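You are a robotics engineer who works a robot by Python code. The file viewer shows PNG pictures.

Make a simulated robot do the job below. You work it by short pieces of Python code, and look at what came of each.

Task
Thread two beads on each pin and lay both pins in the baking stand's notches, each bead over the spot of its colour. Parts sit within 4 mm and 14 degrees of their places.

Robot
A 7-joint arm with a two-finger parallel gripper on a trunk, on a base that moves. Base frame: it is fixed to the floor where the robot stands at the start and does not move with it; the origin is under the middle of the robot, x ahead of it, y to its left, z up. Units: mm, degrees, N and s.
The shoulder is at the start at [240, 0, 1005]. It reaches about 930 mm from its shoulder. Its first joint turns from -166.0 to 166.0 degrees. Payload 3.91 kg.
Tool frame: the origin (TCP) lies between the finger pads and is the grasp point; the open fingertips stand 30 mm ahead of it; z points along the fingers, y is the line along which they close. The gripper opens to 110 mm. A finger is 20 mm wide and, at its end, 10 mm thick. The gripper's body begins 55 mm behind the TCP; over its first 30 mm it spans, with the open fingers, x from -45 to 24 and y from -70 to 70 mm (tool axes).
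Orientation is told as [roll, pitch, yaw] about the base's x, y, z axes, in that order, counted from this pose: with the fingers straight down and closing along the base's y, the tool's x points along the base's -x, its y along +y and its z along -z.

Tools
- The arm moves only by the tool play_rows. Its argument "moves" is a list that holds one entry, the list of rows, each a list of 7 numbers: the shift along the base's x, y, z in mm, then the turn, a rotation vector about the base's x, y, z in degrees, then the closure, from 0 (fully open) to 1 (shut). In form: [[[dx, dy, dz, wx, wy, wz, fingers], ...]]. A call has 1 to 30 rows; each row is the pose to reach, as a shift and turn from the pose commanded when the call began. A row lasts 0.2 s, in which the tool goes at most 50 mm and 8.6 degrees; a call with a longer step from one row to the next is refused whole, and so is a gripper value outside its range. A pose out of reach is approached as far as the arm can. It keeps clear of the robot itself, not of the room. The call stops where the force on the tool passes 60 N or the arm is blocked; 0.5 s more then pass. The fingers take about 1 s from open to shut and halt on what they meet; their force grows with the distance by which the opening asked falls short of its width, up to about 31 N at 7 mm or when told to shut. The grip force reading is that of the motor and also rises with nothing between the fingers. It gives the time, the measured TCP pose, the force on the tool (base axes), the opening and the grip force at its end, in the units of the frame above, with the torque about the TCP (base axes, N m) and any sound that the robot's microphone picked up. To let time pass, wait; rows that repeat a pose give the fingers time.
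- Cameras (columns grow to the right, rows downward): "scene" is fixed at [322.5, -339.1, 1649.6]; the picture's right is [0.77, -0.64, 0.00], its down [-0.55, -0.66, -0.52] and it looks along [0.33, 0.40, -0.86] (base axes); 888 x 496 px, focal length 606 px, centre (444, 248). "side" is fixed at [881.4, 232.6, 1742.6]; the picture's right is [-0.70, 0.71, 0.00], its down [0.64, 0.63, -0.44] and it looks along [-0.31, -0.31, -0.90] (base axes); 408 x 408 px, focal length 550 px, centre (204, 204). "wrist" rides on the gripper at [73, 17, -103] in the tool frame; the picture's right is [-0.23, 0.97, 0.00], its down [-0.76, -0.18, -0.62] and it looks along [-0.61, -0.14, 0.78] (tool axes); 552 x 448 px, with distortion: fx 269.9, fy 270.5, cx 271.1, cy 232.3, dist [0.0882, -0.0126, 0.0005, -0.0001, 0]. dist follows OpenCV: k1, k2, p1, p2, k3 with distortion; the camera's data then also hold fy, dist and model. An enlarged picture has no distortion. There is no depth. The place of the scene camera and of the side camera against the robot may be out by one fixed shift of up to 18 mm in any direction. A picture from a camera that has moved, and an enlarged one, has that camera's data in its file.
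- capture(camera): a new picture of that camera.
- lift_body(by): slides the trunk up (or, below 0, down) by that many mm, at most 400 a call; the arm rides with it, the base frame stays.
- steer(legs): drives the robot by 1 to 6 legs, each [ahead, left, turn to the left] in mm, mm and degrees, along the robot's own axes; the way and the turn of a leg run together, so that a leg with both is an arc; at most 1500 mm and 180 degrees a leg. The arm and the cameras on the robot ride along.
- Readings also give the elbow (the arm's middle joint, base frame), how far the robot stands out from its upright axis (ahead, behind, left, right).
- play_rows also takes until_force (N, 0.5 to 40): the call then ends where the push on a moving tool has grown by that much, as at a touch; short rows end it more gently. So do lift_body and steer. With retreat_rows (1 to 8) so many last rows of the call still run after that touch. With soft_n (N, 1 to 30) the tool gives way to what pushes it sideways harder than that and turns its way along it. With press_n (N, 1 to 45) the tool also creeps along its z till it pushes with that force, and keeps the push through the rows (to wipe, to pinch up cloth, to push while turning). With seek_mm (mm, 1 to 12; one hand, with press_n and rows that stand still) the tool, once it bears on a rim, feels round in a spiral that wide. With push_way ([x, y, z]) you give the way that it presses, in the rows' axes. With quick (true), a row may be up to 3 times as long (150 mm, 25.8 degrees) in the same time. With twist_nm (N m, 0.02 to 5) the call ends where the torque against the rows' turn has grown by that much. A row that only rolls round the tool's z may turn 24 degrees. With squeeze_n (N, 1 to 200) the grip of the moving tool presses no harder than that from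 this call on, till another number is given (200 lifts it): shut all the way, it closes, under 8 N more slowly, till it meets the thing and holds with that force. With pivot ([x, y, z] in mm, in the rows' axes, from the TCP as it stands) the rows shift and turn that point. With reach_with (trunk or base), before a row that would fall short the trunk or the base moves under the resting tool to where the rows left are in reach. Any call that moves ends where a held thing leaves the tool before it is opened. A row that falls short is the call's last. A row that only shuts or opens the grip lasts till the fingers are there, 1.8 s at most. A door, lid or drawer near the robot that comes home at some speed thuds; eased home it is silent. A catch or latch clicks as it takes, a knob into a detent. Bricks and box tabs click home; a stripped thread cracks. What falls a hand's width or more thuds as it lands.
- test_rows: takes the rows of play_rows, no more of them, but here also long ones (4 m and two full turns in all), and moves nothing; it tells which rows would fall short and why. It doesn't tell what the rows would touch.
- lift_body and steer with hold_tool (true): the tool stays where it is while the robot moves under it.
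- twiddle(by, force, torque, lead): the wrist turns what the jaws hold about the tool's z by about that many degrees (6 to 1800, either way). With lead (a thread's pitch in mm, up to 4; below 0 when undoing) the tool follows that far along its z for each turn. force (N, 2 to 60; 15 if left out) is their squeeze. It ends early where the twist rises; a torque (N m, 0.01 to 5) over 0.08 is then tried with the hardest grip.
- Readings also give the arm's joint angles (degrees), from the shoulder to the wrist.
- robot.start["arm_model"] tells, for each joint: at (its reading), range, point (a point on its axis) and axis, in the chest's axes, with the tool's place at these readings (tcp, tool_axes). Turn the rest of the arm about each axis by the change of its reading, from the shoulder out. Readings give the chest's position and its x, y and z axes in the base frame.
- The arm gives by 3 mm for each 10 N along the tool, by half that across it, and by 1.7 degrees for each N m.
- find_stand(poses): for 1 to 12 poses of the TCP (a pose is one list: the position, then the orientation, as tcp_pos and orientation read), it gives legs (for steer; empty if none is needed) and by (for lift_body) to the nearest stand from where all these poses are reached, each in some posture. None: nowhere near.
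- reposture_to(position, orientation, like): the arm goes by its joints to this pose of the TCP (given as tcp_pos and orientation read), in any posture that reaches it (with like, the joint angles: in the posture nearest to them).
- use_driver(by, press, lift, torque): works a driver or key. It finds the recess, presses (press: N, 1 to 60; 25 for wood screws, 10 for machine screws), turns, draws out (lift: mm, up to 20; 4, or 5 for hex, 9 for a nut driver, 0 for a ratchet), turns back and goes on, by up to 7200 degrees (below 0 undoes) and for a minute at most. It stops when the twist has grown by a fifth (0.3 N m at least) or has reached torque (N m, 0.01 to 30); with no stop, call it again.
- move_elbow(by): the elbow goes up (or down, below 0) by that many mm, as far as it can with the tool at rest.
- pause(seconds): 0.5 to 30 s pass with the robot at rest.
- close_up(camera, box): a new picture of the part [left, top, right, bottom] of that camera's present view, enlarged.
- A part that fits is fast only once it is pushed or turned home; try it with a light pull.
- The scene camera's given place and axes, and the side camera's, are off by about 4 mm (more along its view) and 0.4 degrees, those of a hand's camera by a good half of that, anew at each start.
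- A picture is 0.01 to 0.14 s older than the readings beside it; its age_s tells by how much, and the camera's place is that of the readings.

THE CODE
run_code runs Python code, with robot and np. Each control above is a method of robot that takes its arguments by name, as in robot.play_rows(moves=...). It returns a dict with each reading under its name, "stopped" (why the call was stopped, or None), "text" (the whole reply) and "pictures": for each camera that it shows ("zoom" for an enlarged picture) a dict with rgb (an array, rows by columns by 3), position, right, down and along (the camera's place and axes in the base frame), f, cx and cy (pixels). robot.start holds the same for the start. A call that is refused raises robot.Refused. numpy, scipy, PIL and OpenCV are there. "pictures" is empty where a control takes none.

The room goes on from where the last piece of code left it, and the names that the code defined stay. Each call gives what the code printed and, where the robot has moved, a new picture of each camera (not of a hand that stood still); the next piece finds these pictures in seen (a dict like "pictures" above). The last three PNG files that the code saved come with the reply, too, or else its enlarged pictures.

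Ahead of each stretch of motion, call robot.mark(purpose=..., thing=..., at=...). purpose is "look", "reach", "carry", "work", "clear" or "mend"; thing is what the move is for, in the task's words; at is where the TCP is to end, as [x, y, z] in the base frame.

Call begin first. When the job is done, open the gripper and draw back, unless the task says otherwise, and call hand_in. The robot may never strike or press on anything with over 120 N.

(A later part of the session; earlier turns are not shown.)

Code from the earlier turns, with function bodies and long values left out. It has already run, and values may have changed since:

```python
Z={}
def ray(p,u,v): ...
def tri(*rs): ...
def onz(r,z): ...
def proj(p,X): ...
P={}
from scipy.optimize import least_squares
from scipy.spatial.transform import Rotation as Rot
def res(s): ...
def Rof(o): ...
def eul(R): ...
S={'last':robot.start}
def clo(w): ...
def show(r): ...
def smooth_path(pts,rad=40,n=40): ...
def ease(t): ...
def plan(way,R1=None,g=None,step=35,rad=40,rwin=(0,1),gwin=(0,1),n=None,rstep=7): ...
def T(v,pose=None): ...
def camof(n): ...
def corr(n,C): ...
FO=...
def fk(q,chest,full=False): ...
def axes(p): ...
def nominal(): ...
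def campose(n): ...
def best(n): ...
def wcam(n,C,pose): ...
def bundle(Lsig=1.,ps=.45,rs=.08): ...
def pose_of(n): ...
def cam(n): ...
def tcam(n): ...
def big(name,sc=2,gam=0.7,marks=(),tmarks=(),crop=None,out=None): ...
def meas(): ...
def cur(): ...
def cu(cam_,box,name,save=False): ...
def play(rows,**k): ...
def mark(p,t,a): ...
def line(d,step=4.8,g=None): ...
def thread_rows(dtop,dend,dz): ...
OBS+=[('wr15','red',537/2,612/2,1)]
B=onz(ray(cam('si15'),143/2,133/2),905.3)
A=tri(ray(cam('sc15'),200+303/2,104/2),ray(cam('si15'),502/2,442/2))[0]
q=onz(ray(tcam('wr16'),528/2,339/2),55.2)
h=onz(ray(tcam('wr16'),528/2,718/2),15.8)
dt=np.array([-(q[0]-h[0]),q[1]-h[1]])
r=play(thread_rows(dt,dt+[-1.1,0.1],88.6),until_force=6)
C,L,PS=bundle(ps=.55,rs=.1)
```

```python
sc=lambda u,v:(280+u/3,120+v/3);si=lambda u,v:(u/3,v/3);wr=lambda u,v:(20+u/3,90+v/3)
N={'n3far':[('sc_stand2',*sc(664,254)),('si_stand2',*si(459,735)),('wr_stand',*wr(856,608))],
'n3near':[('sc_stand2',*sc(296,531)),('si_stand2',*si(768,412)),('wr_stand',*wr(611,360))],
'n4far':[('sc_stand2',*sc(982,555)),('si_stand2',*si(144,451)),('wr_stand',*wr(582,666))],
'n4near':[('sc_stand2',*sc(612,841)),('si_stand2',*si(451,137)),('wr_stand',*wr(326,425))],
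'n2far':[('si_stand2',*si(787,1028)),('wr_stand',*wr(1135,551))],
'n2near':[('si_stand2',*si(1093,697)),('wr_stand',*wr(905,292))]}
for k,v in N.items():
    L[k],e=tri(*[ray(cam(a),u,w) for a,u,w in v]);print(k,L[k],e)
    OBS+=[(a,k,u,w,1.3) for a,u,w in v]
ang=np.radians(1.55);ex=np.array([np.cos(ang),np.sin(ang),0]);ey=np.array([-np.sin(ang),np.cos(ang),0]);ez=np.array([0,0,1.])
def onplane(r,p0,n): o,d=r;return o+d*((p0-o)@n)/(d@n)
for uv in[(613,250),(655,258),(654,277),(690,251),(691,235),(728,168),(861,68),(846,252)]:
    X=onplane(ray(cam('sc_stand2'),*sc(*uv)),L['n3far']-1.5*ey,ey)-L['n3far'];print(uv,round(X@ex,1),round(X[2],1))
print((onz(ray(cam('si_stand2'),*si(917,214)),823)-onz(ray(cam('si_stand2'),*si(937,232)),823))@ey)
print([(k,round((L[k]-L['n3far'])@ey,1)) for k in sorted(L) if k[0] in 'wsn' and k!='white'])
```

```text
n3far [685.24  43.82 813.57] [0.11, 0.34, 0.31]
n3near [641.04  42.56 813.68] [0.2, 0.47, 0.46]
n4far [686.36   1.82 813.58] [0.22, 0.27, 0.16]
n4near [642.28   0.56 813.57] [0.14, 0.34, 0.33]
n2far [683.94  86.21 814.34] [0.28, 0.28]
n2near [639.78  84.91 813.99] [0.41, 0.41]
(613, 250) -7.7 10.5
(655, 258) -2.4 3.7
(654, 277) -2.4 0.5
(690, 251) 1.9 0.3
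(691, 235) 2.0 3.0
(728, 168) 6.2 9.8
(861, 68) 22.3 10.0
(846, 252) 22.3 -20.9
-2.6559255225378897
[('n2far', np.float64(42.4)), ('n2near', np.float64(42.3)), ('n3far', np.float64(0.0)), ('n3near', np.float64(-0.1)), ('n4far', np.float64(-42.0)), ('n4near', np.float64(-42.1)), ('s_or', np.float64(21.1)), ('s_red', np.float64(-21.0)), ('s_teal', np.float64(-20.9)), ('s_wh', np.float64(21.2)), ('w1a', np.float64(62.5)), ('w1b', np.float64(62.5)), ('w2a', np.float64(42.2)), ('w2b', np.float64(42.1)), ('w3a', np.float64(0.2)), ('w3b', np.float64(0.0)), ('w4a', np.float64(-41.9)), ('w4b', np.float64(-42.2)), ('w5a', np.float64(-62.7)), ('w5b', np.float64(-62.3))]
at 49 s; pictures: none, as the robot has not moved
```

```python
mark('clear','red bead',S['cp'])
r=play([[0,0,0,0,0,0,clo(36)]])
cu('wrist',[195,170,345,300],'wr18');big('wr18',gam=.7)
al=np.radians(32)
d_t=np.array([np.sin(al),0,np.cos(al)]);n_t=np.array([np.cos(al),0,-np.sin(al)])
top_t=np.array([-10,0,30.])+5*n_t+(5*np.tan(al)-12)*d_t;print(top_t)
def Rpin(phi,az,dt=None):
    # phi: 0 upright, 90 level; az: heading of the free end, from +y toward +x
    dt=d_t if dt is None else dt
    f=np.array([np.sin(np.radians(az)),np.cos(np.radians(az)),0]);ph=np.radians(phi)
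    d=-np.cos(ph)*ez+np.sin(ph)*f;n=np.cos(ph)*f+np.sin(ph)*ez
    nt=np.cross([0,1.,0],dt);nt/=np.linalg.norm(nt)
    return np.array([d,n,np.cross(d,n)]).T@np.array([dt,nt,np.cross(dt,nt)])
def torows(poses,g=None):
    p0,Ra=cur();out=[]
    for i,(p,R) in enumerate(poses):
        gg=S['g'] if g is None else (g[i] if hasattr(g,'__len__') else g)
        out.append([float(x) for x in(*(p-p0),*Rot.from_matrix(R@Ra.T).as_rotvec(degrees=True),gg)])
    return out
def sm(x): x=np.clip(x,0,1);return x*x*(3-2*x)
def pplan(pt,way,R1,N,rad=30,rwin=(0,1),pwin=(0,1)):
    p0,Ra=cur();path,s=smooth_path([p0+Ra@pt]+list(way),rad)
    rv=Rot.from_matrix(R1@Ra.T).as_rotvec();out=[]
    for i in range(1,N+1):
        t=i/N;u=sm((t-pwin[0])/(pwin[1]-pwin[0]));a=sm((t-rwin[0])/(rwin[1]-rwin[0]))
        R=Rot.from_rotvec(rv*a).as_matrix()@Ra
        out.append((np.array([np.interp(u*s[-1],s,path[:,k]) for k in range(3)])-R@pt,R))
    return out
def steps(poses):
    ps=[cur()]+poses
    return max(np.linalg.norm(b[0]-a[0]) for a,b in zip(ps,ps[1:])),max(np.degrees(Rot.from_matrix(b[1]@a[1].T).magnitude()) for a,b in zip(ps,ps[1:]))
B=np.array([794,-178,905.3]);tip_t=top_t+116.5*d_t
seq=[(B+[0,0,10]-Rpin(0,0)@top_t,Rpin(0,0)),(B+[0,0,31]-Rpin(0,0)@top_t,Rpin(0,0))]
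for ph,az in((30,7),(60,15),(92,18)): R=Rpin(ph,az);seq.append((np.array([794,-178,825])-R@tip_t,R))
R=Rpin(87,-1.55);seq.append((np.array([685,100,830])-R@tip_t,R))
for p,R in seq: print(p,eul(R))
print(robot.test_rows(moves=[torows(seq)])['text'])
```

```text
{'stopped': None, 'clock': 49.5, 'tcp_pos': [793.5, -178.3, 871.0], 'orientation': [0.0, -0.1, 0.1], 'contact_force': [-0.9, 0.0, -0.9], 'mean force': [0.12, 0.05, -0.39], 'wrist_torque': [-0.01, -0.02, -0.01], 'gripper_width': 35.6, 'grip_force': 0.1, 'joint angles': [59.8, 95.4, -86.4, 83.4, 94.9, -94.1, 23.9], 'elbow': [451.5, -293.8, 1045.7], "joints allow a turn about the tool's z of": [150.0, -190.0], 'trunk travel left (down, up)': [-525.0, 157.0], 'robot x, y, heading': [-2.7, -1.9, -0.1], 'chest position': [140.4, -0.1, 1010.9]}
cmd [ 793.16 -177.56  870.4 ] [-0.  0.  0.]
[-10.46   0.    19.82]
[ 794.   -158.62  926.57] [  0. -32. -90.]
[ 794.   -158.62  947.57] [  0. -32. -90.]
[ 788.26 -224.75  945.34] [  0.  -2. -97.]
[ 767.87 -275.52  905.67] [   0.   28. -105.]
[ 754.33 -300.08  839.91] [   0.   60. -108.]
[688.42 -26.53 856.04] [  0.    55.   -88.45]
every row is in reach
at 50 s; pictures: scene, wrist, side, wr18.png
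```

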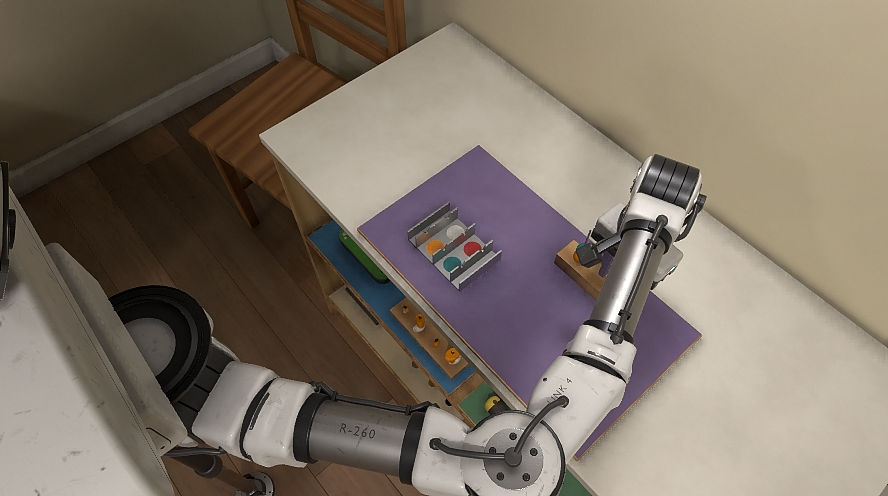

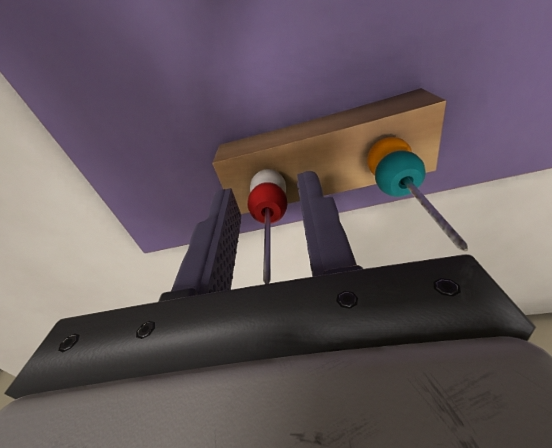

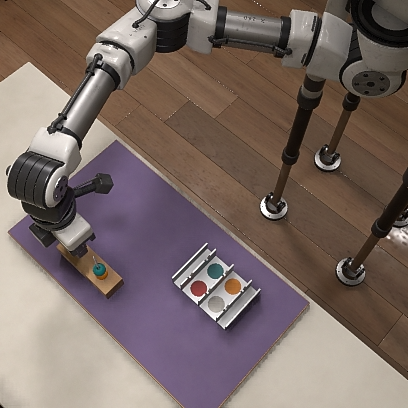

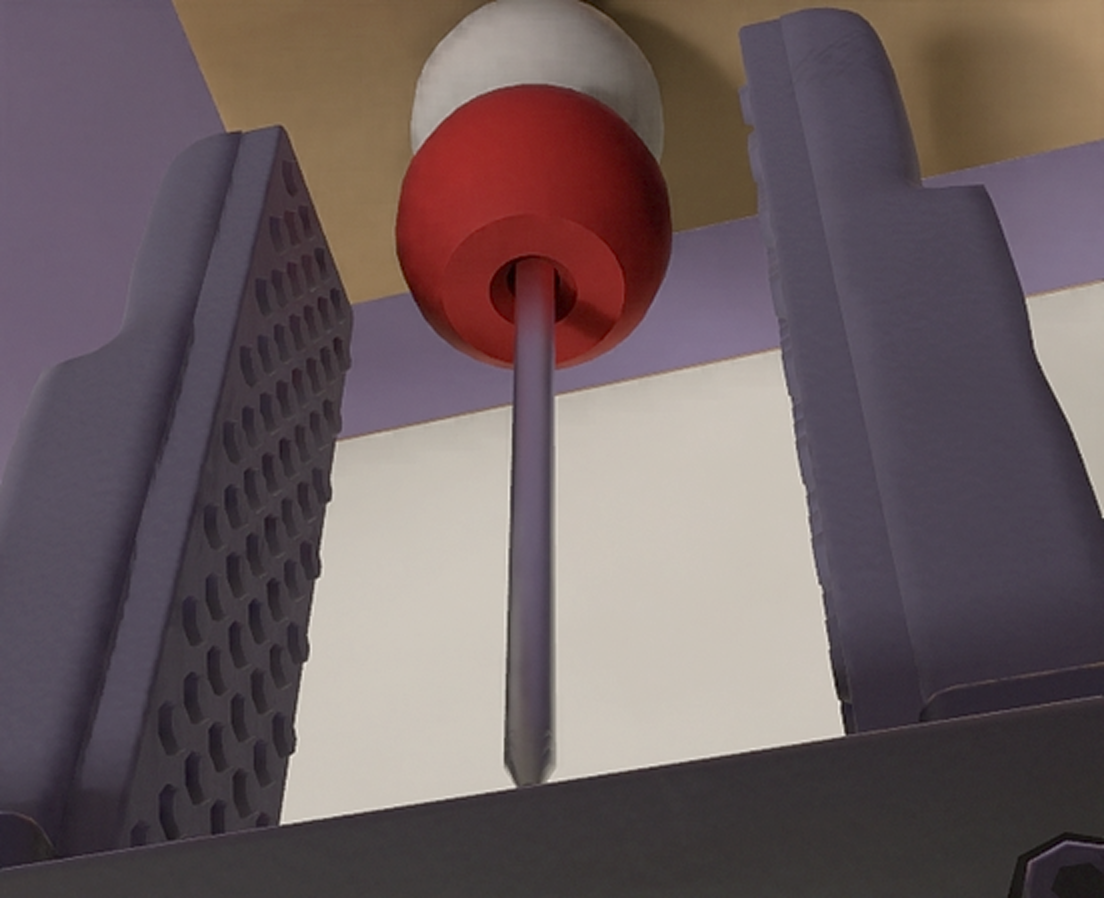

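```python
B=onz(ray(cam('wr18'),528/2,786/2),905.3);print(B)
def boxes(w):
    h=w/2
    return {'f1':([-10,h,-45],[10,h+10,30]),'f2':([-10,-h-10,-45],[10,-h,30]),'f1b':([-12,h,-55],[12,h+16,8]),'f2b':([-12,-h-16,-55],[12,-h,8]),
            'body':([-45,-70,-100],[26,70,-55]),'wrist':([-55,-55,-250],[55,55,-100]),'cam':([55,0,-135],[105,42,-85])}
def rod(a,b,r,n=25): return [(np.array(a)+(np.array(b)-a)*t,r) for t in np.linspace(0,1,n)]
def obstacles(pinA=True,pinB=True):
    O={}
    if pinA: a=L['pinA_bot'];O['pinA']=rod(a,A,1.5);O['beadsA']=[(a+[0,0,9],11.2),(a+[0,0,27],11.2)]
    if pinB: a=L['pinB_bot'];O['pinB']=rod(a,B,1.5);O['beadsB']=[(a+[0,0,9],11.2),(a+[0,0,27],11.2)]
    O['block']=[p for t in np.linspace(0,1,9) for p in rod(L['blk1']*t+L['blk2']*(1-t),L['blk4']*t+L['blk3']*(1-t),0,40)]
    for i in range(1,6): O['w%d'%i]=[p for s in(-1.5,1.5) for p in rod(L['w%da'%i]+s*ey+[0,0,.4],L['w%db'%i]+s*ey+[0,0,.8],0,46)]
    return O
def clear(poses,w,O):
    out={}
    for k,v in O.items():
        X=np.array([p for p,_ in v]);rr=np.array([r for _,r in v]);bst=(1e9,)
        for i,(p,R) in enumerate(poses):
            q=(X-p)@R
            for nm,(lo,hi) in boxes(w[i] if hasattr(w,'__len__') else w).items():
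                d=(np.linalg.norm(np.maximum(0,np.maximum(lo-q,q-hi)),axis=1)-rr).min()
                if d<bst[0]: bst=(round(float(d),1),nm,i)
        out[k]=bst
    out['zmin']=min((round(float((p+R@np.array([x,y,z]))[2]),1),nm) for p,R in poses for nm,(lo,hi) in boxes(20).items() for x in(lo[0],hi[0]) for y in(lo[1],hi[1]) for z in(lo[2],hi[2]))
    print(out)
poses=pplan(top_t,[[802,-177.8,878],[794.3,-178.3,910]],Rpin(0,0),22,rad=15,rwin=(.12,1),pwin=(0,.8))
print(steps(poses));ws=36-14*sm((np.arange(1,23)-12)/9)
clear(poses,ws,obstacles())
rows=torows(poses,[clo(w) for w in ws]);print(robot.test_rows(moves=[rows])['text'])
```

```text
[ 793.3  -177.84  905.3 ]
(np.float64(4.912818820586004), np.float64(7.301711624106077))
{'pinA': (19.2, 'body', 0), 'beadsA': (28.3, 'f1b', 0), 'pinB': (8.5, 'f2', 20), 'beadsB': (5.8, 'f2', 0), 'block': (22.4, 'f1', 0), 'w1': (196.2, 'cam', 18), 'w2': (178.5, 'cam', 17), 'w3': (154.6, 'cam', 17), 'w4': (140.0, 'cam', 16), 'w5': (141.9, 'cam', 16), 'zmin': (841.0, 'f1')}
every row is in reach
at 50 s; pictures: scene, wrist, side
```

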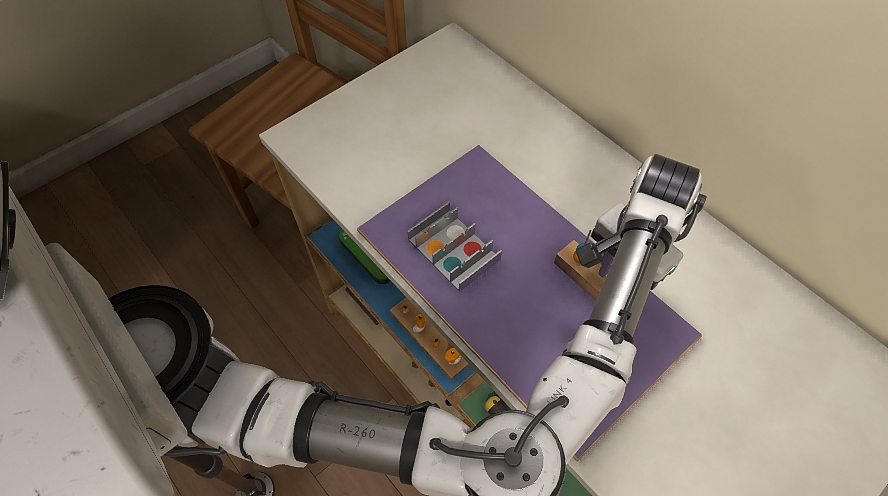

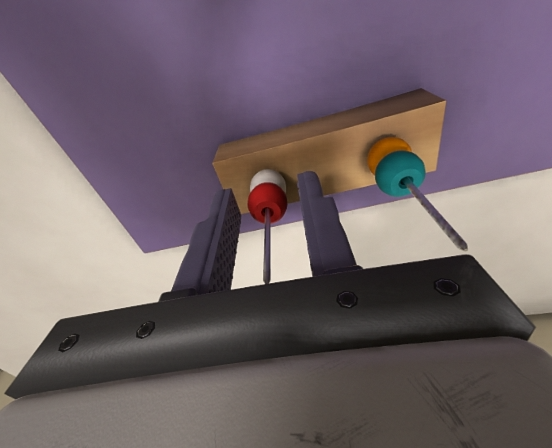

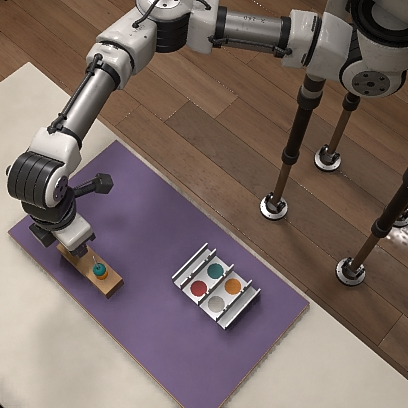

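```python
poses=pplan(top_t,[[802,-177.8,878],[794.6,-178.0,904.6]],Rpin(0,0),22,rad=15,rwin=(.12,1),pwin=(0,.8))
clear(poses,ws,obstacles())
mark('reach','pin with white and red beads',poses[-1][0])
r=play(torows(poses,[clo(w) for w in ws]))
cu('wrist',[200,60,360,240],'wr19');big('wr19',gam=.7,marks=[B,L['pinB_bot']+[0,0,36.2]],tmarks=[top_t])
cu('wrist',[220,170,320,252],'wr19b');big('wr19b',gam=.6,marks=[B],tmarks=[top_t])
u,v=proj(robot.start['pictures']['scene'],P['pinB_top'])
cu('scene',[u-40,v-35,u+40,v+48],'sc19');big('sc19',sc=1,marks=[B])
print(best('wr19')[0],eul(best('wr19')[1]))
```

```text
{'pinA': (19.1, 'body', 0), 'beadsA': (28.3, 'f1b', 0), 'pinB': (8.2, 'f2', 20), 'beadsB': (5.8, 'f2', 0), 'block': (22.3, 'f1', 0), 'w1': (192.7, 'cam', 18), 'w2': (174.7, 'cam', 17), 'w3': (150.4, 'cam', 17), 'w4': (135.2, 'cam', 16), 'w5': (137.0, 'cam', 16), 'zmin': (840.9, 'f1')}
{'stopped': None, 'clock': 54.3, 'tcp_pos': [793.3, -159.6, 917.0], 'orientation': [0.3, -32.1, -90.3], 'contact_force': [0.4, -0.2, -0.3], 'wrist_torque': [0.02, 0.0, 0.0], 'gripper_width': 23.5, 'grip_force': 0.0, 'joint angles': [50.2, 107.3, -95.8, 89.4, 81.6, -104.0, 125.8], 'elbow': [487.5, -243.3, 1112.3], "joints allow a turn about the tool's z of": [50.0, -290.0], 'trunk travel left (down, up)': [-525.0, 157.0], 'robot x, y, heading': [-2.7, -1.9, -0.1], 'chest position': [139.7, -0.1, 1009.6]}
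cmd [ 794.6  -158.62  915.87] [  0. -32. -90.]
[ 792.33 -159.67  917.59] [  0.32 -32.13 -90.34]
at 54 s; pictures: scene, wrist, side, wr19.png, wr19b.png, sc19.png
```

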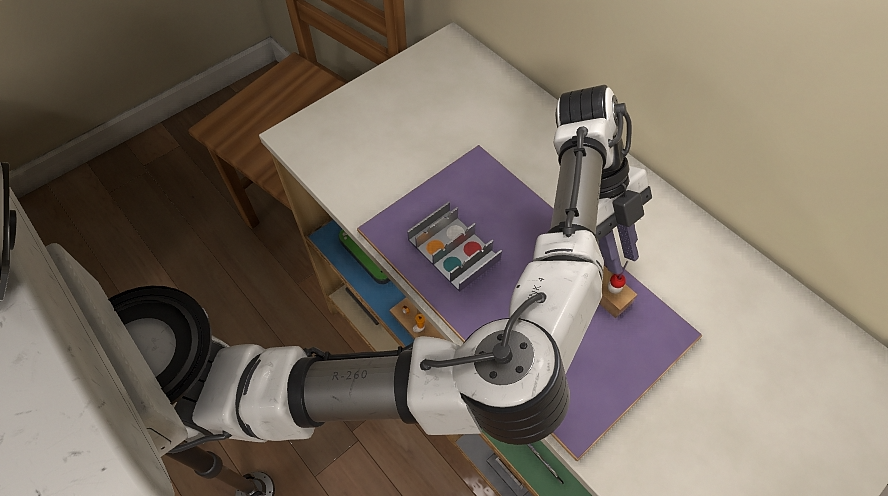

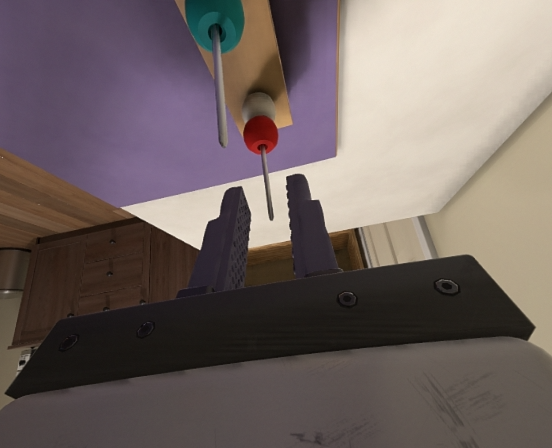

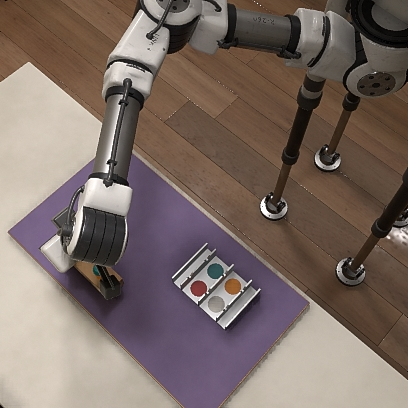

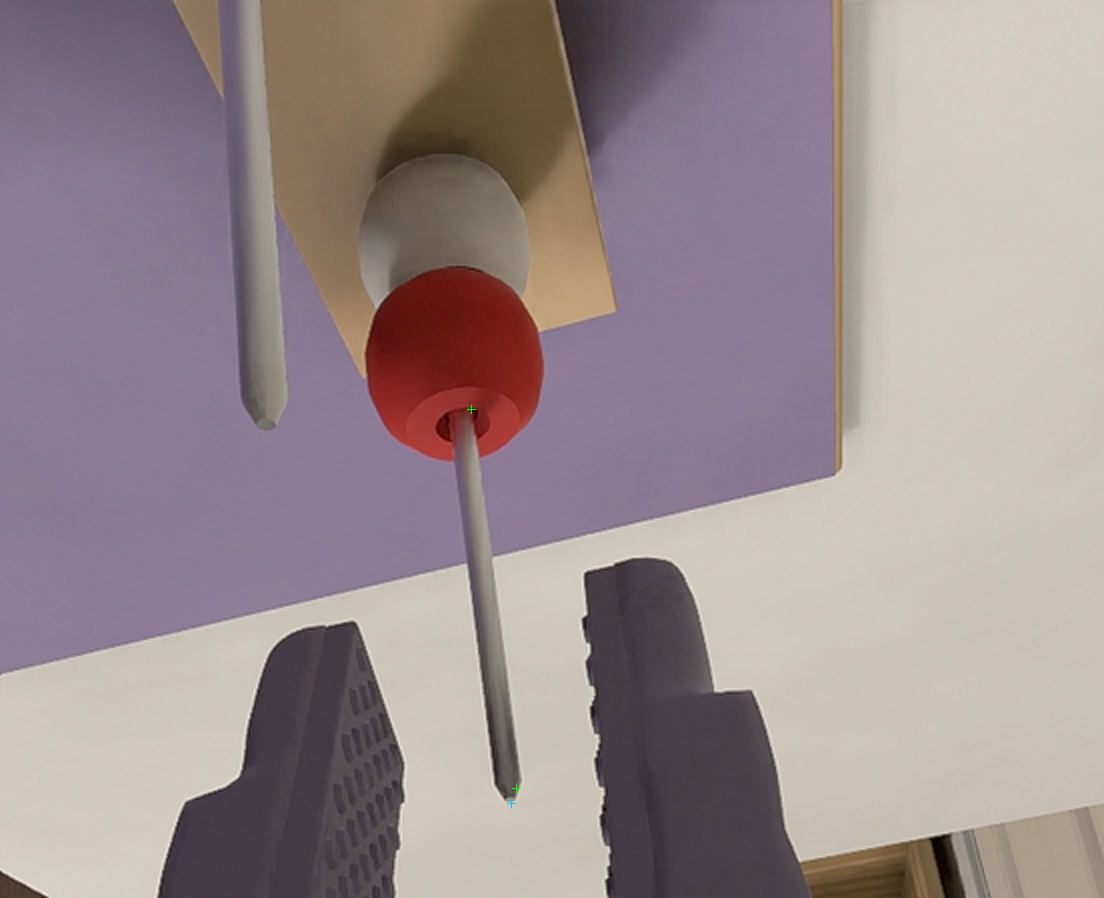

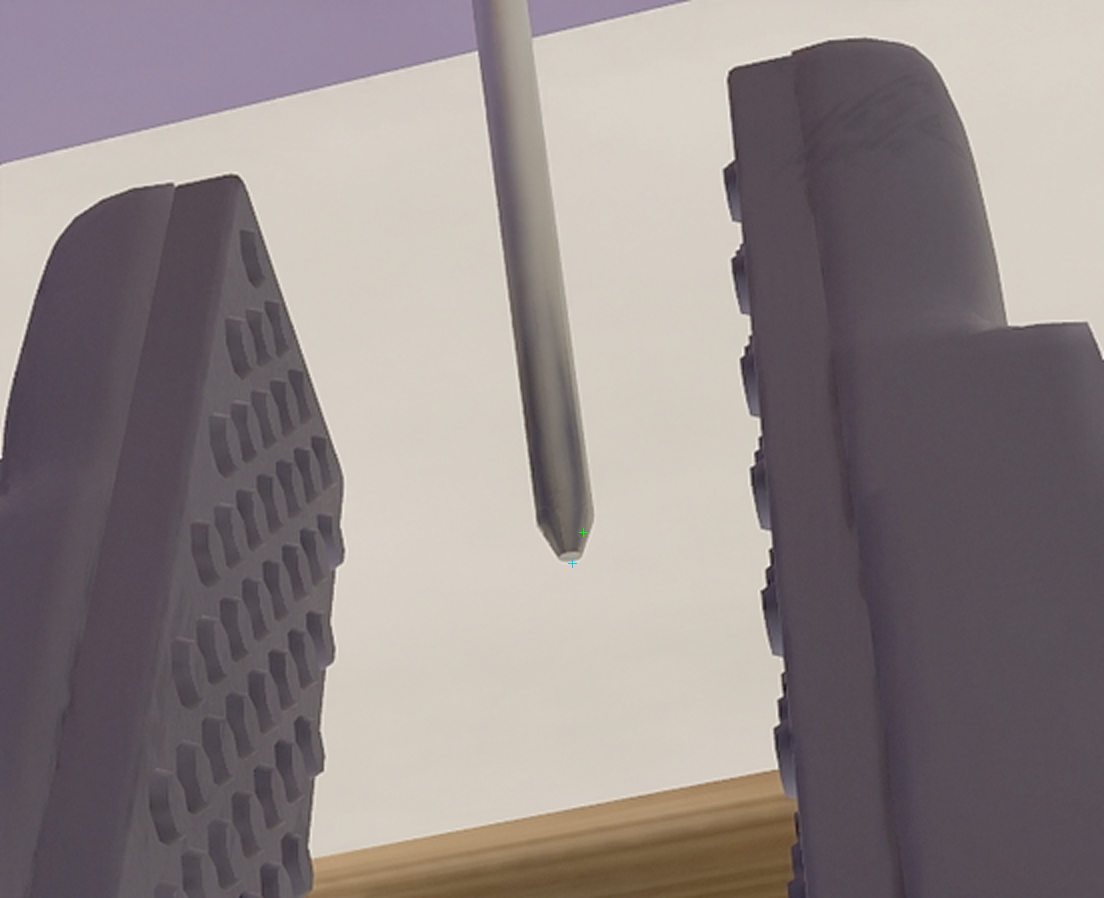

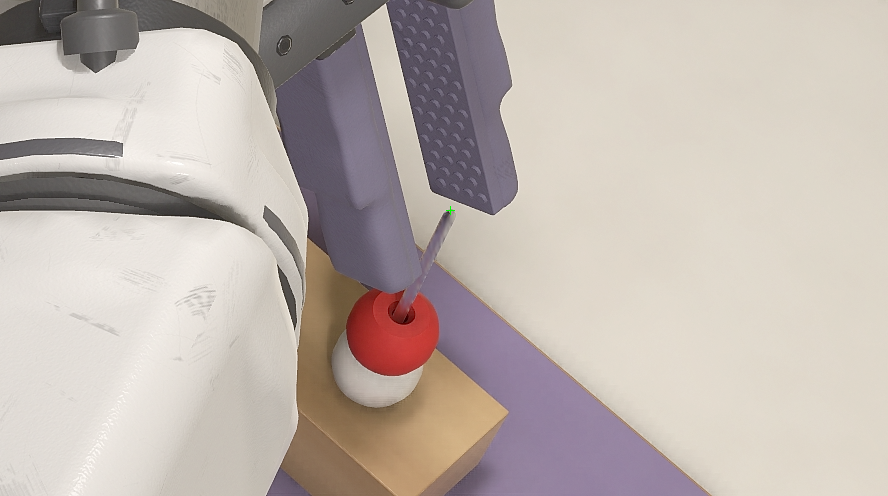

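```python
w=23.5/2
FO+=[('sc19',(1,w),431,190,1.5),('sc19',(-1,w),494,215.5,1.5),('wr19b',(1,-w),239/2,174/2,2),('wr19b',(-1,-w),345/2,480/2,2.5),('wr19b',(1,w),728/2,68/2,2)]
OBS+=[('wr19b','B2',570/2,556/2,1.5),('sc19','B2',450,209.5,1.3),('wr18','B2',528/2,787/2,2),('wr19','blk4',617/2,312/2,1.3),('wr19','blk3',362/2,378/2,1.5),
('wr19','A2',266/2,424/2,1.5),('sc15','A2',200+303/2,104/2,1.3),('si15','A2',502/2,442/2,1.3),('sc19','blk4',509.5,412,1.3)]
C,L,PS=bundle(ps=.6,rs=.12)
t,R=pose_of('wr19');q=R.T@(L['B2']-t);print(L['B2'],L['A2'],L['pinB_bot'],q,(q-top_t)@d_t,(q-top_t)@n_t)
big('sc19',sc=2,marks=[T([a,b,30],(t,R)) for a in(-9.7,9.7) for b in(-w-.7,w+.7)]+[L['B2']],crop=[250,50,650,450])
```

```text
cost 31.576280304442612 384 max 1.9990523532369795
{'sh': array([ 3.6 , -1.6 , -5.06]), 'sc': array([-1.75, -0.66, -1.07, -0.02,  0.03,  0.03]), 'si': array([ 2.07,  0.52,  0.61,  0.18, -0.05, -0.07]), 'wr': array([ 3.6 ,  2.4 , -1.37, -0.08,  0.23,  0.06]), 'L': np.float64(29.661863461323357), 'hw': np.float64(9.719175703501874), 'dw': np.float64(0.8055229180916608)}
[ 518.9  418.2 1041.8] [ 518.45  418.84 1042.2 ] [-0.04  0.1  -0.12]
[ 662.5 -185.6  823.1] [ 663.08 -185.29  824.16] [ 0.16 -0.16  0.08]
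[ 672.9 -281.4  823.4] [ 671.72 -281.68  822.85] [ 0.18 -0.22  0.04]
[ 707.4 -224.2  823. ] [ 706.79 -224.79  823.21] [ 0.03 -0.11  0.09]
[779.  117.7 886.1] [779.04 117.99 886.15] [ 0.06 -0.2   0.08]
[780.9 117.1 824.4] [780.69 116.37 823.63] [ 0.13 -0.13  0.07]
[ 789.6 -107.4  955.1] [ 787.54 -107.41  954.97] [-0.18  0.09  0.08]
[ 791.6 -106.1  956.8] [ 790.77 -106.33  956.75] [-0.19  0.13  0.07]
[ 792.5 -177.7  959.8] [ 791.79 -177.84  959.64] [-0.01 -0.11  0.08]
[ 793.3 -159.6  917. ] [ 792.74 -159.26  917.3 ] [  0.37 -32.08 -90.32]
[ 793.5 -178.3  871. ] [ 793.24 -177.98  870.92] [-0.   -0.07  0.09]
[ 792.8  -177.65  906.42] [ 790.18 -109.53  906.12] [ 793.75 -178.62  819.59] [-9.8   0.04 18.99] -0.3563918466428333 1.0094307444267911
at 54 s; pictures: sc19.png
```

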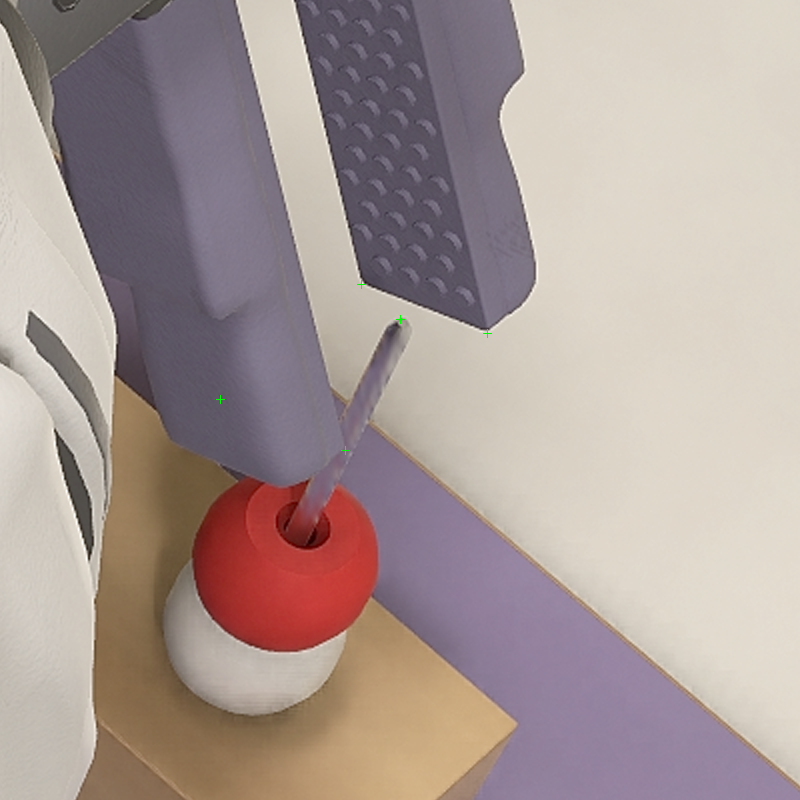

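```python
r=play([[1.0,-0.5,0,0,0,0,clo(14)],[1.0,-0.5,0,0,0,0,1.0]],squeeze_n=20)
cu('wrist',[200,60,360,240],'wr20');big('wr20',gam=.7,tmarks=[top_t+s*d_t for s in(0,25,50)])
cu('scene',[u-40,v-35,u+40,v+48],'sc20');big('sc20',sc=2,marks=[L['B2']],crop=[250,50,650,450])
print(best('wr20')[0],eul(best('wr20')[1]))
```

```text
{'stopped': None, 'clock': 55.8, 'tcp_pos': [795.0, -159.0, 916.3], 'orientation': [0.3, -32.1, -90.3], 'contact_force': [-0.5, 0.3, -0.6], 'wrist_torque': [0.02, 0.03, -0.05], 'gripper_width': 1.9, 'grip_force': 31.1, 'joint angles': [50.0, 107.2, -95.8, 89.0, 81.5, -104.0, 125.5], 'elbow': [486.6, -243.2, 1112.1], "joints allow a turn about the tool's z of": [50.0, -290.0], 'trunk travel left (down, up)': [-525.0, 157.0], 'robot x, y, heading': [-2.7, -1.9, -0.1], 'chest position': [139.7, -0.1, 1009.6]}
cmd [ 795.6  -159.12  915.87] [  0. -32. -90.]
[ 794.1  -159.31  916.16] [  0.35 -32.07 -90.4 ]
at 56 s; pictures: scene, wrist, side, wr20.png, sc20.png
```

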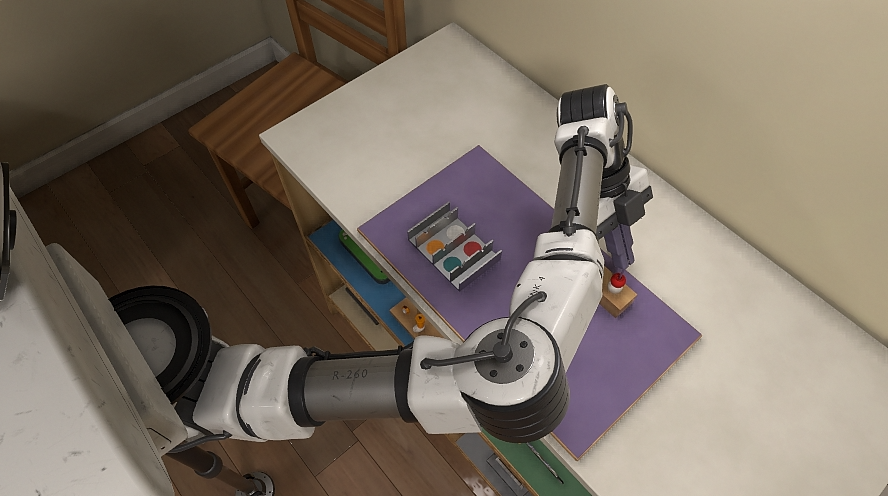

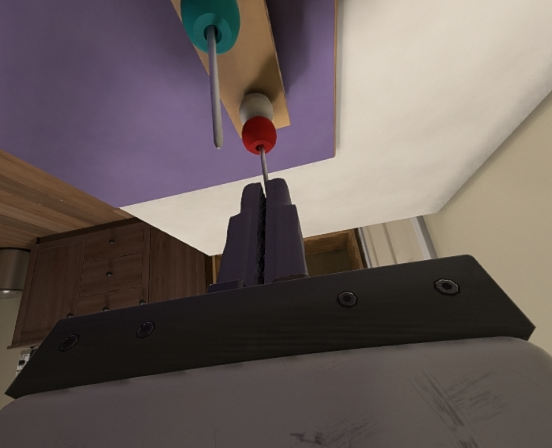

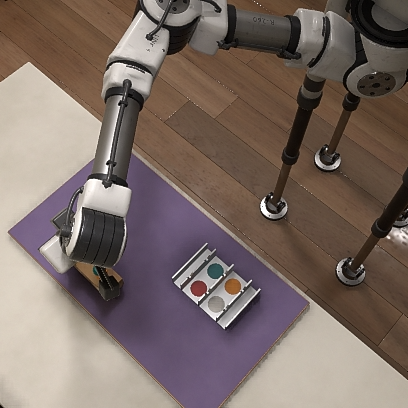

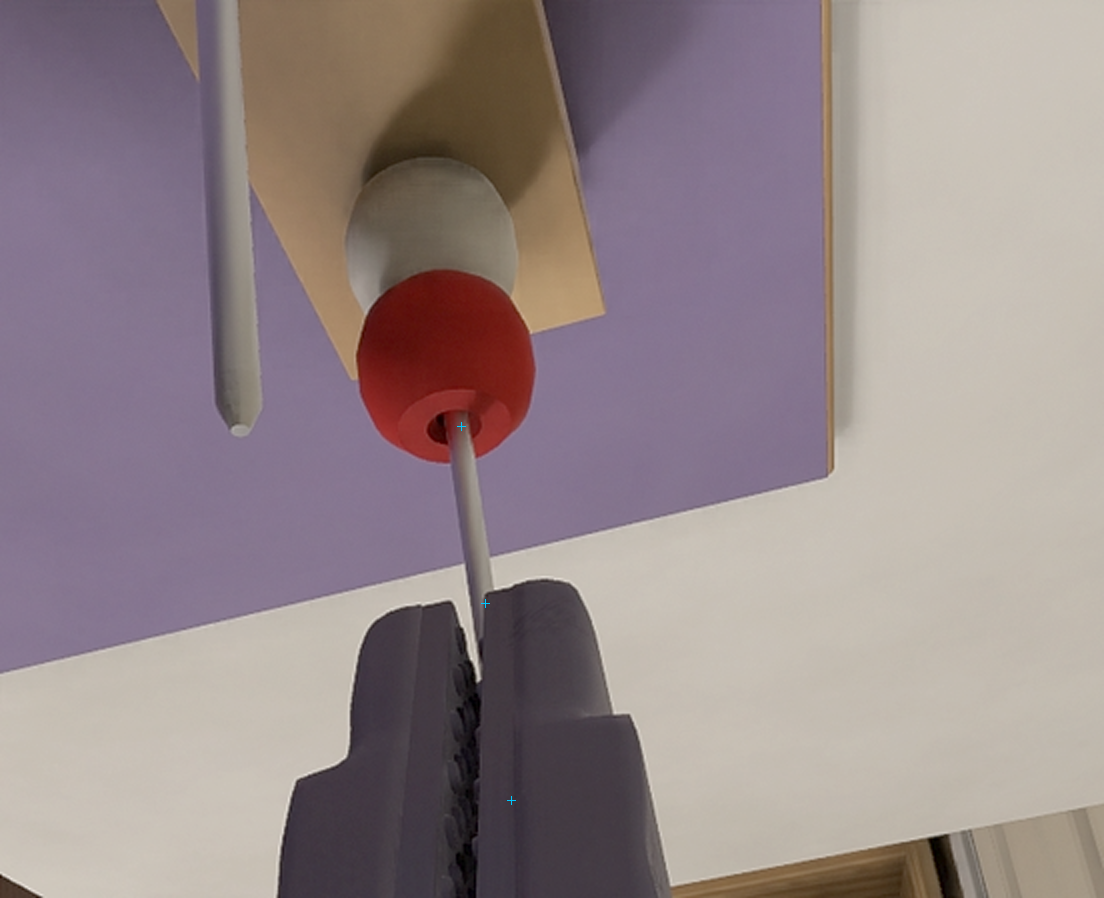

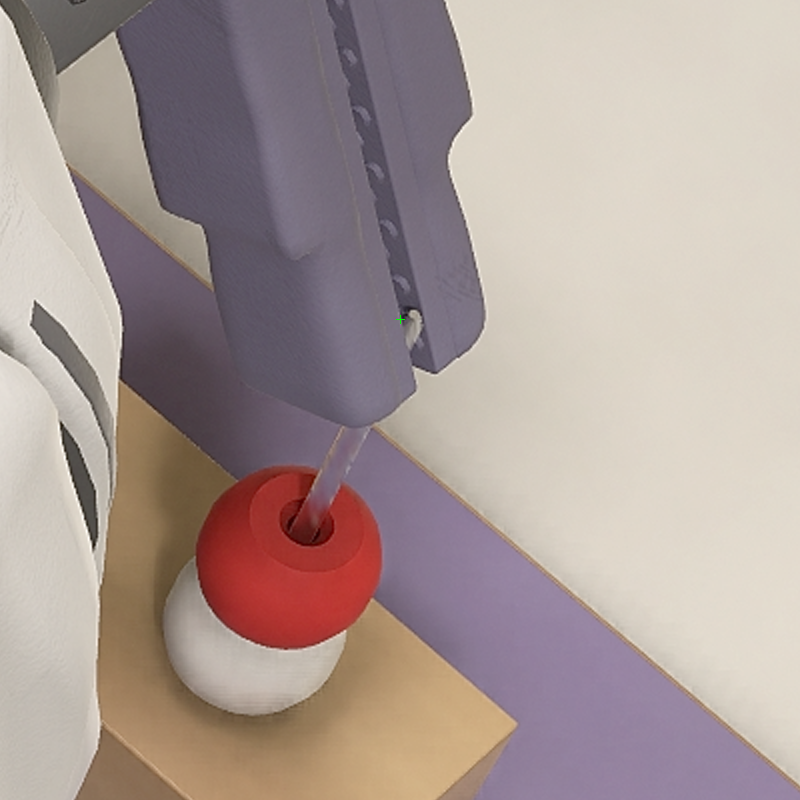

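```python
OBS+=[('wr20','blk4',606/2,315/2,1.3),('wr20','blk3',351/2,380/2,1.5),('wr20','A2',239/2,430/2,1.5)]
def locate(obs,ps=.6,rs=.12):
    n0=obs[0][0];t0,Ra=best(n0)
    def ps_(x): return t0+x[:3],Rot.from_rotvec(x[3:],degrees=True).as_matrix()@Ra
    def res(x):
        r=list(x/[ps,ps,ps,rs,rs,rs])
        for n,k,u,v,s in obs: r+=list((proj(wcam(n,C,ps_(x)),L[k] if isinstance(k,str) else k)-[u,v])/s)
        return r
    o=least_squares(res,np.zeros(6));p=ps_(o.x);PS[tuple(Z[n0]['tcp'][0])]=p
    print('located',p[0],eul(p[1]),'cost',round(o.cost,1));return p
t,R=locate(OBS[-3:])
top=onz(ray(cam('sc20'),250+413/2,50+313/2),L['B2'][2]);print(top)
ptop=R.T@(top-t);ptop[1]=0
pd=R.T@np.array([0,-.012,-1]);pd[1]=0;pd/=np.linalg.norm(pd);print(ptop,np.degrees(np.arctan2(pd[0],pd[2])))
mark('work','pin with white and red beads: draw out of block',S['cp']+[0,0,32])
rows=[[0,float(.3*e),float(32*e),0,0,0,1.] for e in ease(np.arange(1,8)/7)]
r=play(rows)
cu('wrist',[190,20,350,220],'wr21');big('wr21',gam=.7,tmarks=[ptop+s*pd for s in(25,50,82)],marks=[L['blk4'],L['blk3'],L['A2']])
cu('scene',[u-40,v-35,u+40,v+48],'sc21');big('sc21',sc=2,marks=[T(ptop+s*pd,best('wr21')) for s in(0,40,82)],crop=[250,0,650,450])
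print(best('wr21')[0],eul(best('wr21')[1]))
```

```text
located [ 794.33 -159.73  916.81] [  0.4  -32.05 -90.37] cost 1.4
[ 794.58 -178.05  906.42]
[-10.02   0.    18.53] 31.35824703127172
{'stopped': None, 'clock': 57.5, 'tcp_pos': [795.1, -158.6, 948.5], 'orientation': [0.3, -32.0, -90.3], 'contact_force': [-0.1, -0.2, -0.6], 'wrist_torque': [-0.03, -0.01, -0.01], 'gripper_width': 2.1, 'grip_force': 19.2, 'joint angles': [50.1, 109.7, -94.0, 87.9, 83.6, -105.6, 123.8], 'elbow': [484.8, -235.3, 1129.8], "joints allow a turn about the tool's z of": [50.0, -290.0], 'trunk travel left (down, up)': [-525.0, 157.0], 'robot x, y, heading': [-2.7, -1.9, -0.1], 'chest position': [139.7, -0.1, 1009.8]}
cmd [ 795.6  -158.82  947.87] [  0. -32. -90.]
[ 794.14 -158.71  948.89] [  0.3  -32.   -90.31]
at 58 s; pictures: scene, wrist, side, wr21.png, sc21.png
```

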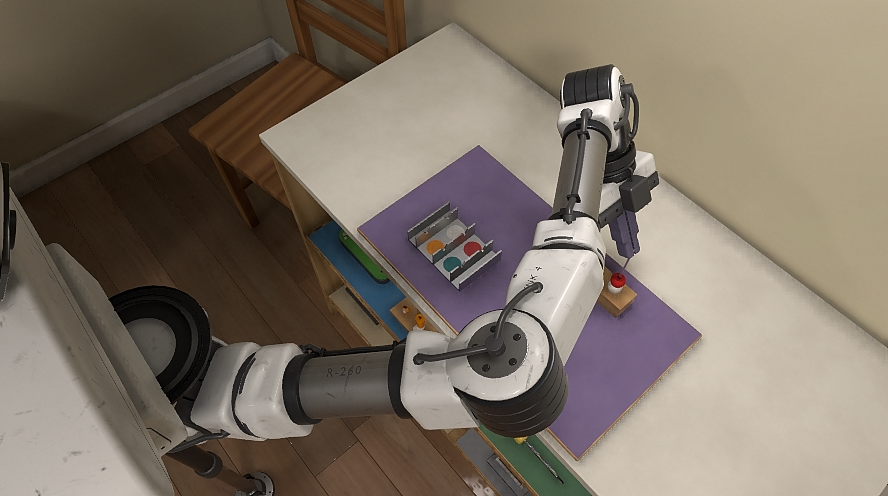

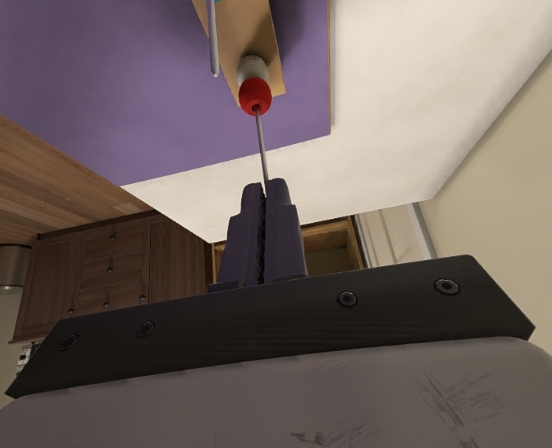

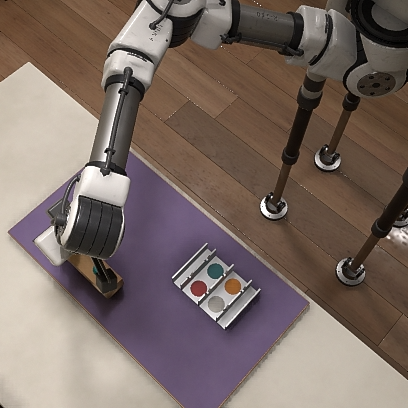

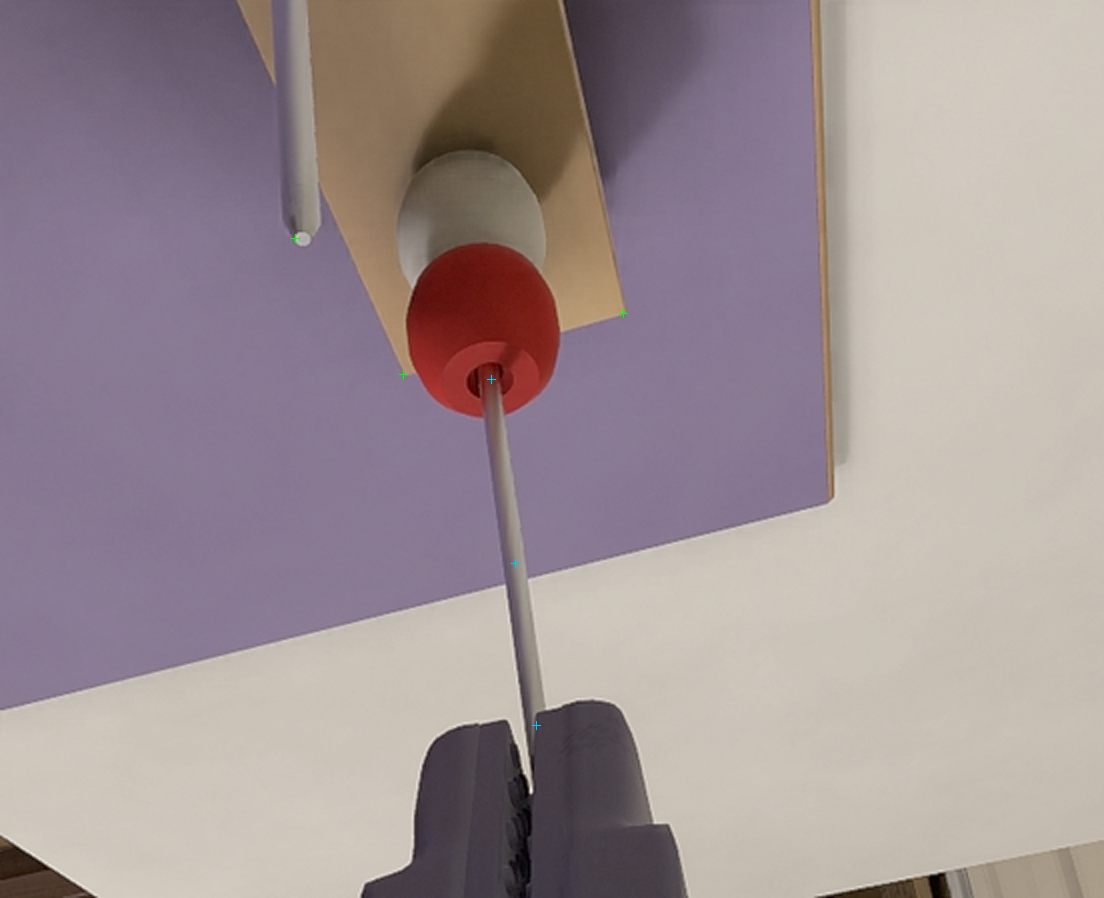

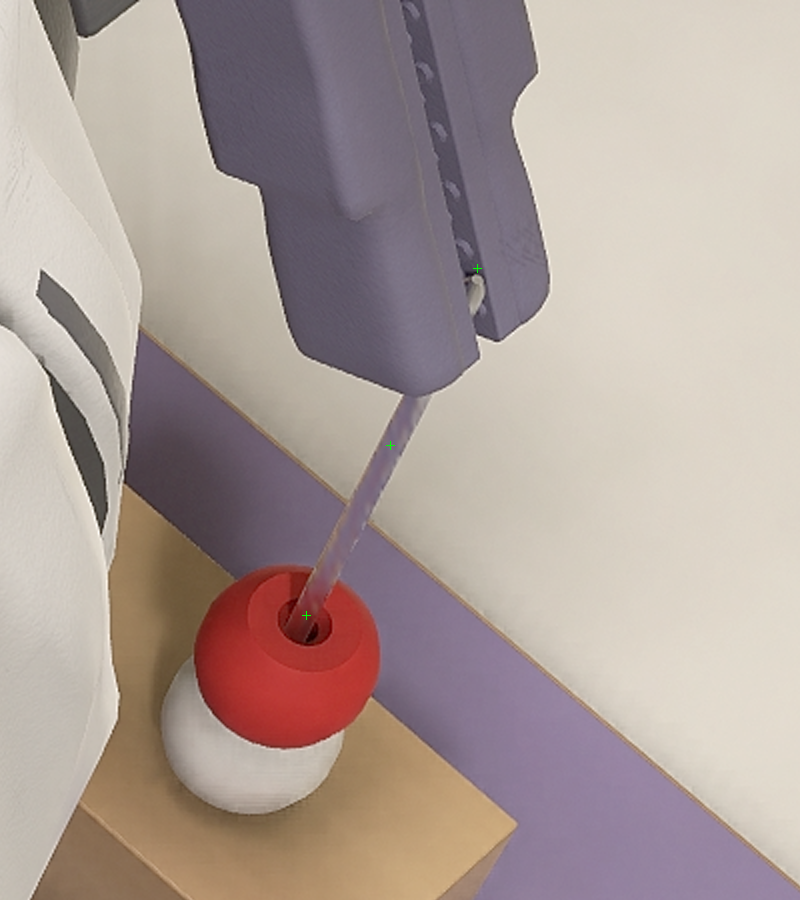

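```python
tipv=ptop+116.5*pd
tip0=T(tipv);print(tip0)
def tiltpose(ph,tip0,az1=16,az0=0):
    az=az0+(az1-az0)*np.clip(ph/65,0,1)
    R=Rpin(ph,az,pd);f=np.array([np.sin(np.radians(az1)),np.cos(np.radians(az1)),0])
    tp=tip0+1.3*np.sin(np.radians(max(ph,0)))*ez+f*3*sm((ph-35)/30)
    return tp-R@tipv,R
phs=-0.64+(40.64)*ease(np.arange(1,13)/12)
poses=[tiltpose(p,tip0) for p in phs];print(steps(poses));clear(poses,2,obstacles(pinB=False))
mark('work','pin with white and red beads: tip level',tiltpose(90,tip0)[0])
r=play(torows(poses))
def views(n,ss=(25,50,82,116.5),c=None):
    cu('wrist',[190,20,350,200],'wr%d'%n);pose=best('wr%d'%n);print(pose[0],eul(pose[1]))
    ms=[T(ptop+s*pd,pose) for s in ss];c=T(ptop+80*pd,pose) if c is None else c
    big('wr%d'%n,gam=.7,tmarks=[ptop+s*pd for s in ss])
    Z['sc_']=robot.start['pictures']['scene'];Z['si_']=robot.start['pictures']['side']
    u,v=proj(cam('sc_'),c);cu('scene',[u-40,v-41,u+40,v+42],'sc%d'%n);big('sc%d'%n,sc=2,marks=ms,crop=[190,0,700,496])
    u,v=proj(cam('si_'),c);cu('side',[u-40,v-40,u+40,v+40],'si%d'%n);big('si%d'%n,sc=2,marks=ms)
views(22)
```

```text
[ 795.6  -178.45  820.97]
(np.float64(11.776527829281592), np.float64(5.4160833312055585))
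{'pinA': (52.3, 'f2b', 0), 'beadsA': (81.0, 'f2', 0), 'block': (85.5, 'f2', 11), 'w1': (217.7, 'cam', 0), 'w2': (201.3, 'cam', 0), 'w3': (180.7, 'cam', 0), 'w4': (168.8, 'cam', 0), 'w5': (171.4, 'cam', 0), 'zmin': (899.7, 'f1')}
{'stopped': None, 'clock': 60.1, 'tcp_pos': [783.4, -245.6, 931.2], 'orientation': [-0.1, 8.5, -99.9], 'contact_force': [-0.2, -0.4, -0.7], 'wrist_torque': [0.02, -0.02, 0.02], 'gripper_width': 2.1, 'grip_force': 19.3, 'joint angles': [64.3, 97.1, -80.2, 73.9, 102.3, -98.4, 112.0], 'elbow': [426.1, -308.9, 1058.4], "joints allow a turn about the tool's z of": [60.0, -280.0], 'trunk travel left (down, up)': [-525.0, 157.0], 'robot x, y, heading': [-2.7, -1.9, -0.1], 'chest position': [139.7, -0.2, 1009.3]}
cmd [ 784.07 -245.    930.88] [  0.     8.64 -99.85]
[ 783.12 -246.03  931.05] [ -0.07   8.49 -99.93]
at 60 s; pictures: scene, wrist, side, wr22.png, sc22.png, si22.png
```

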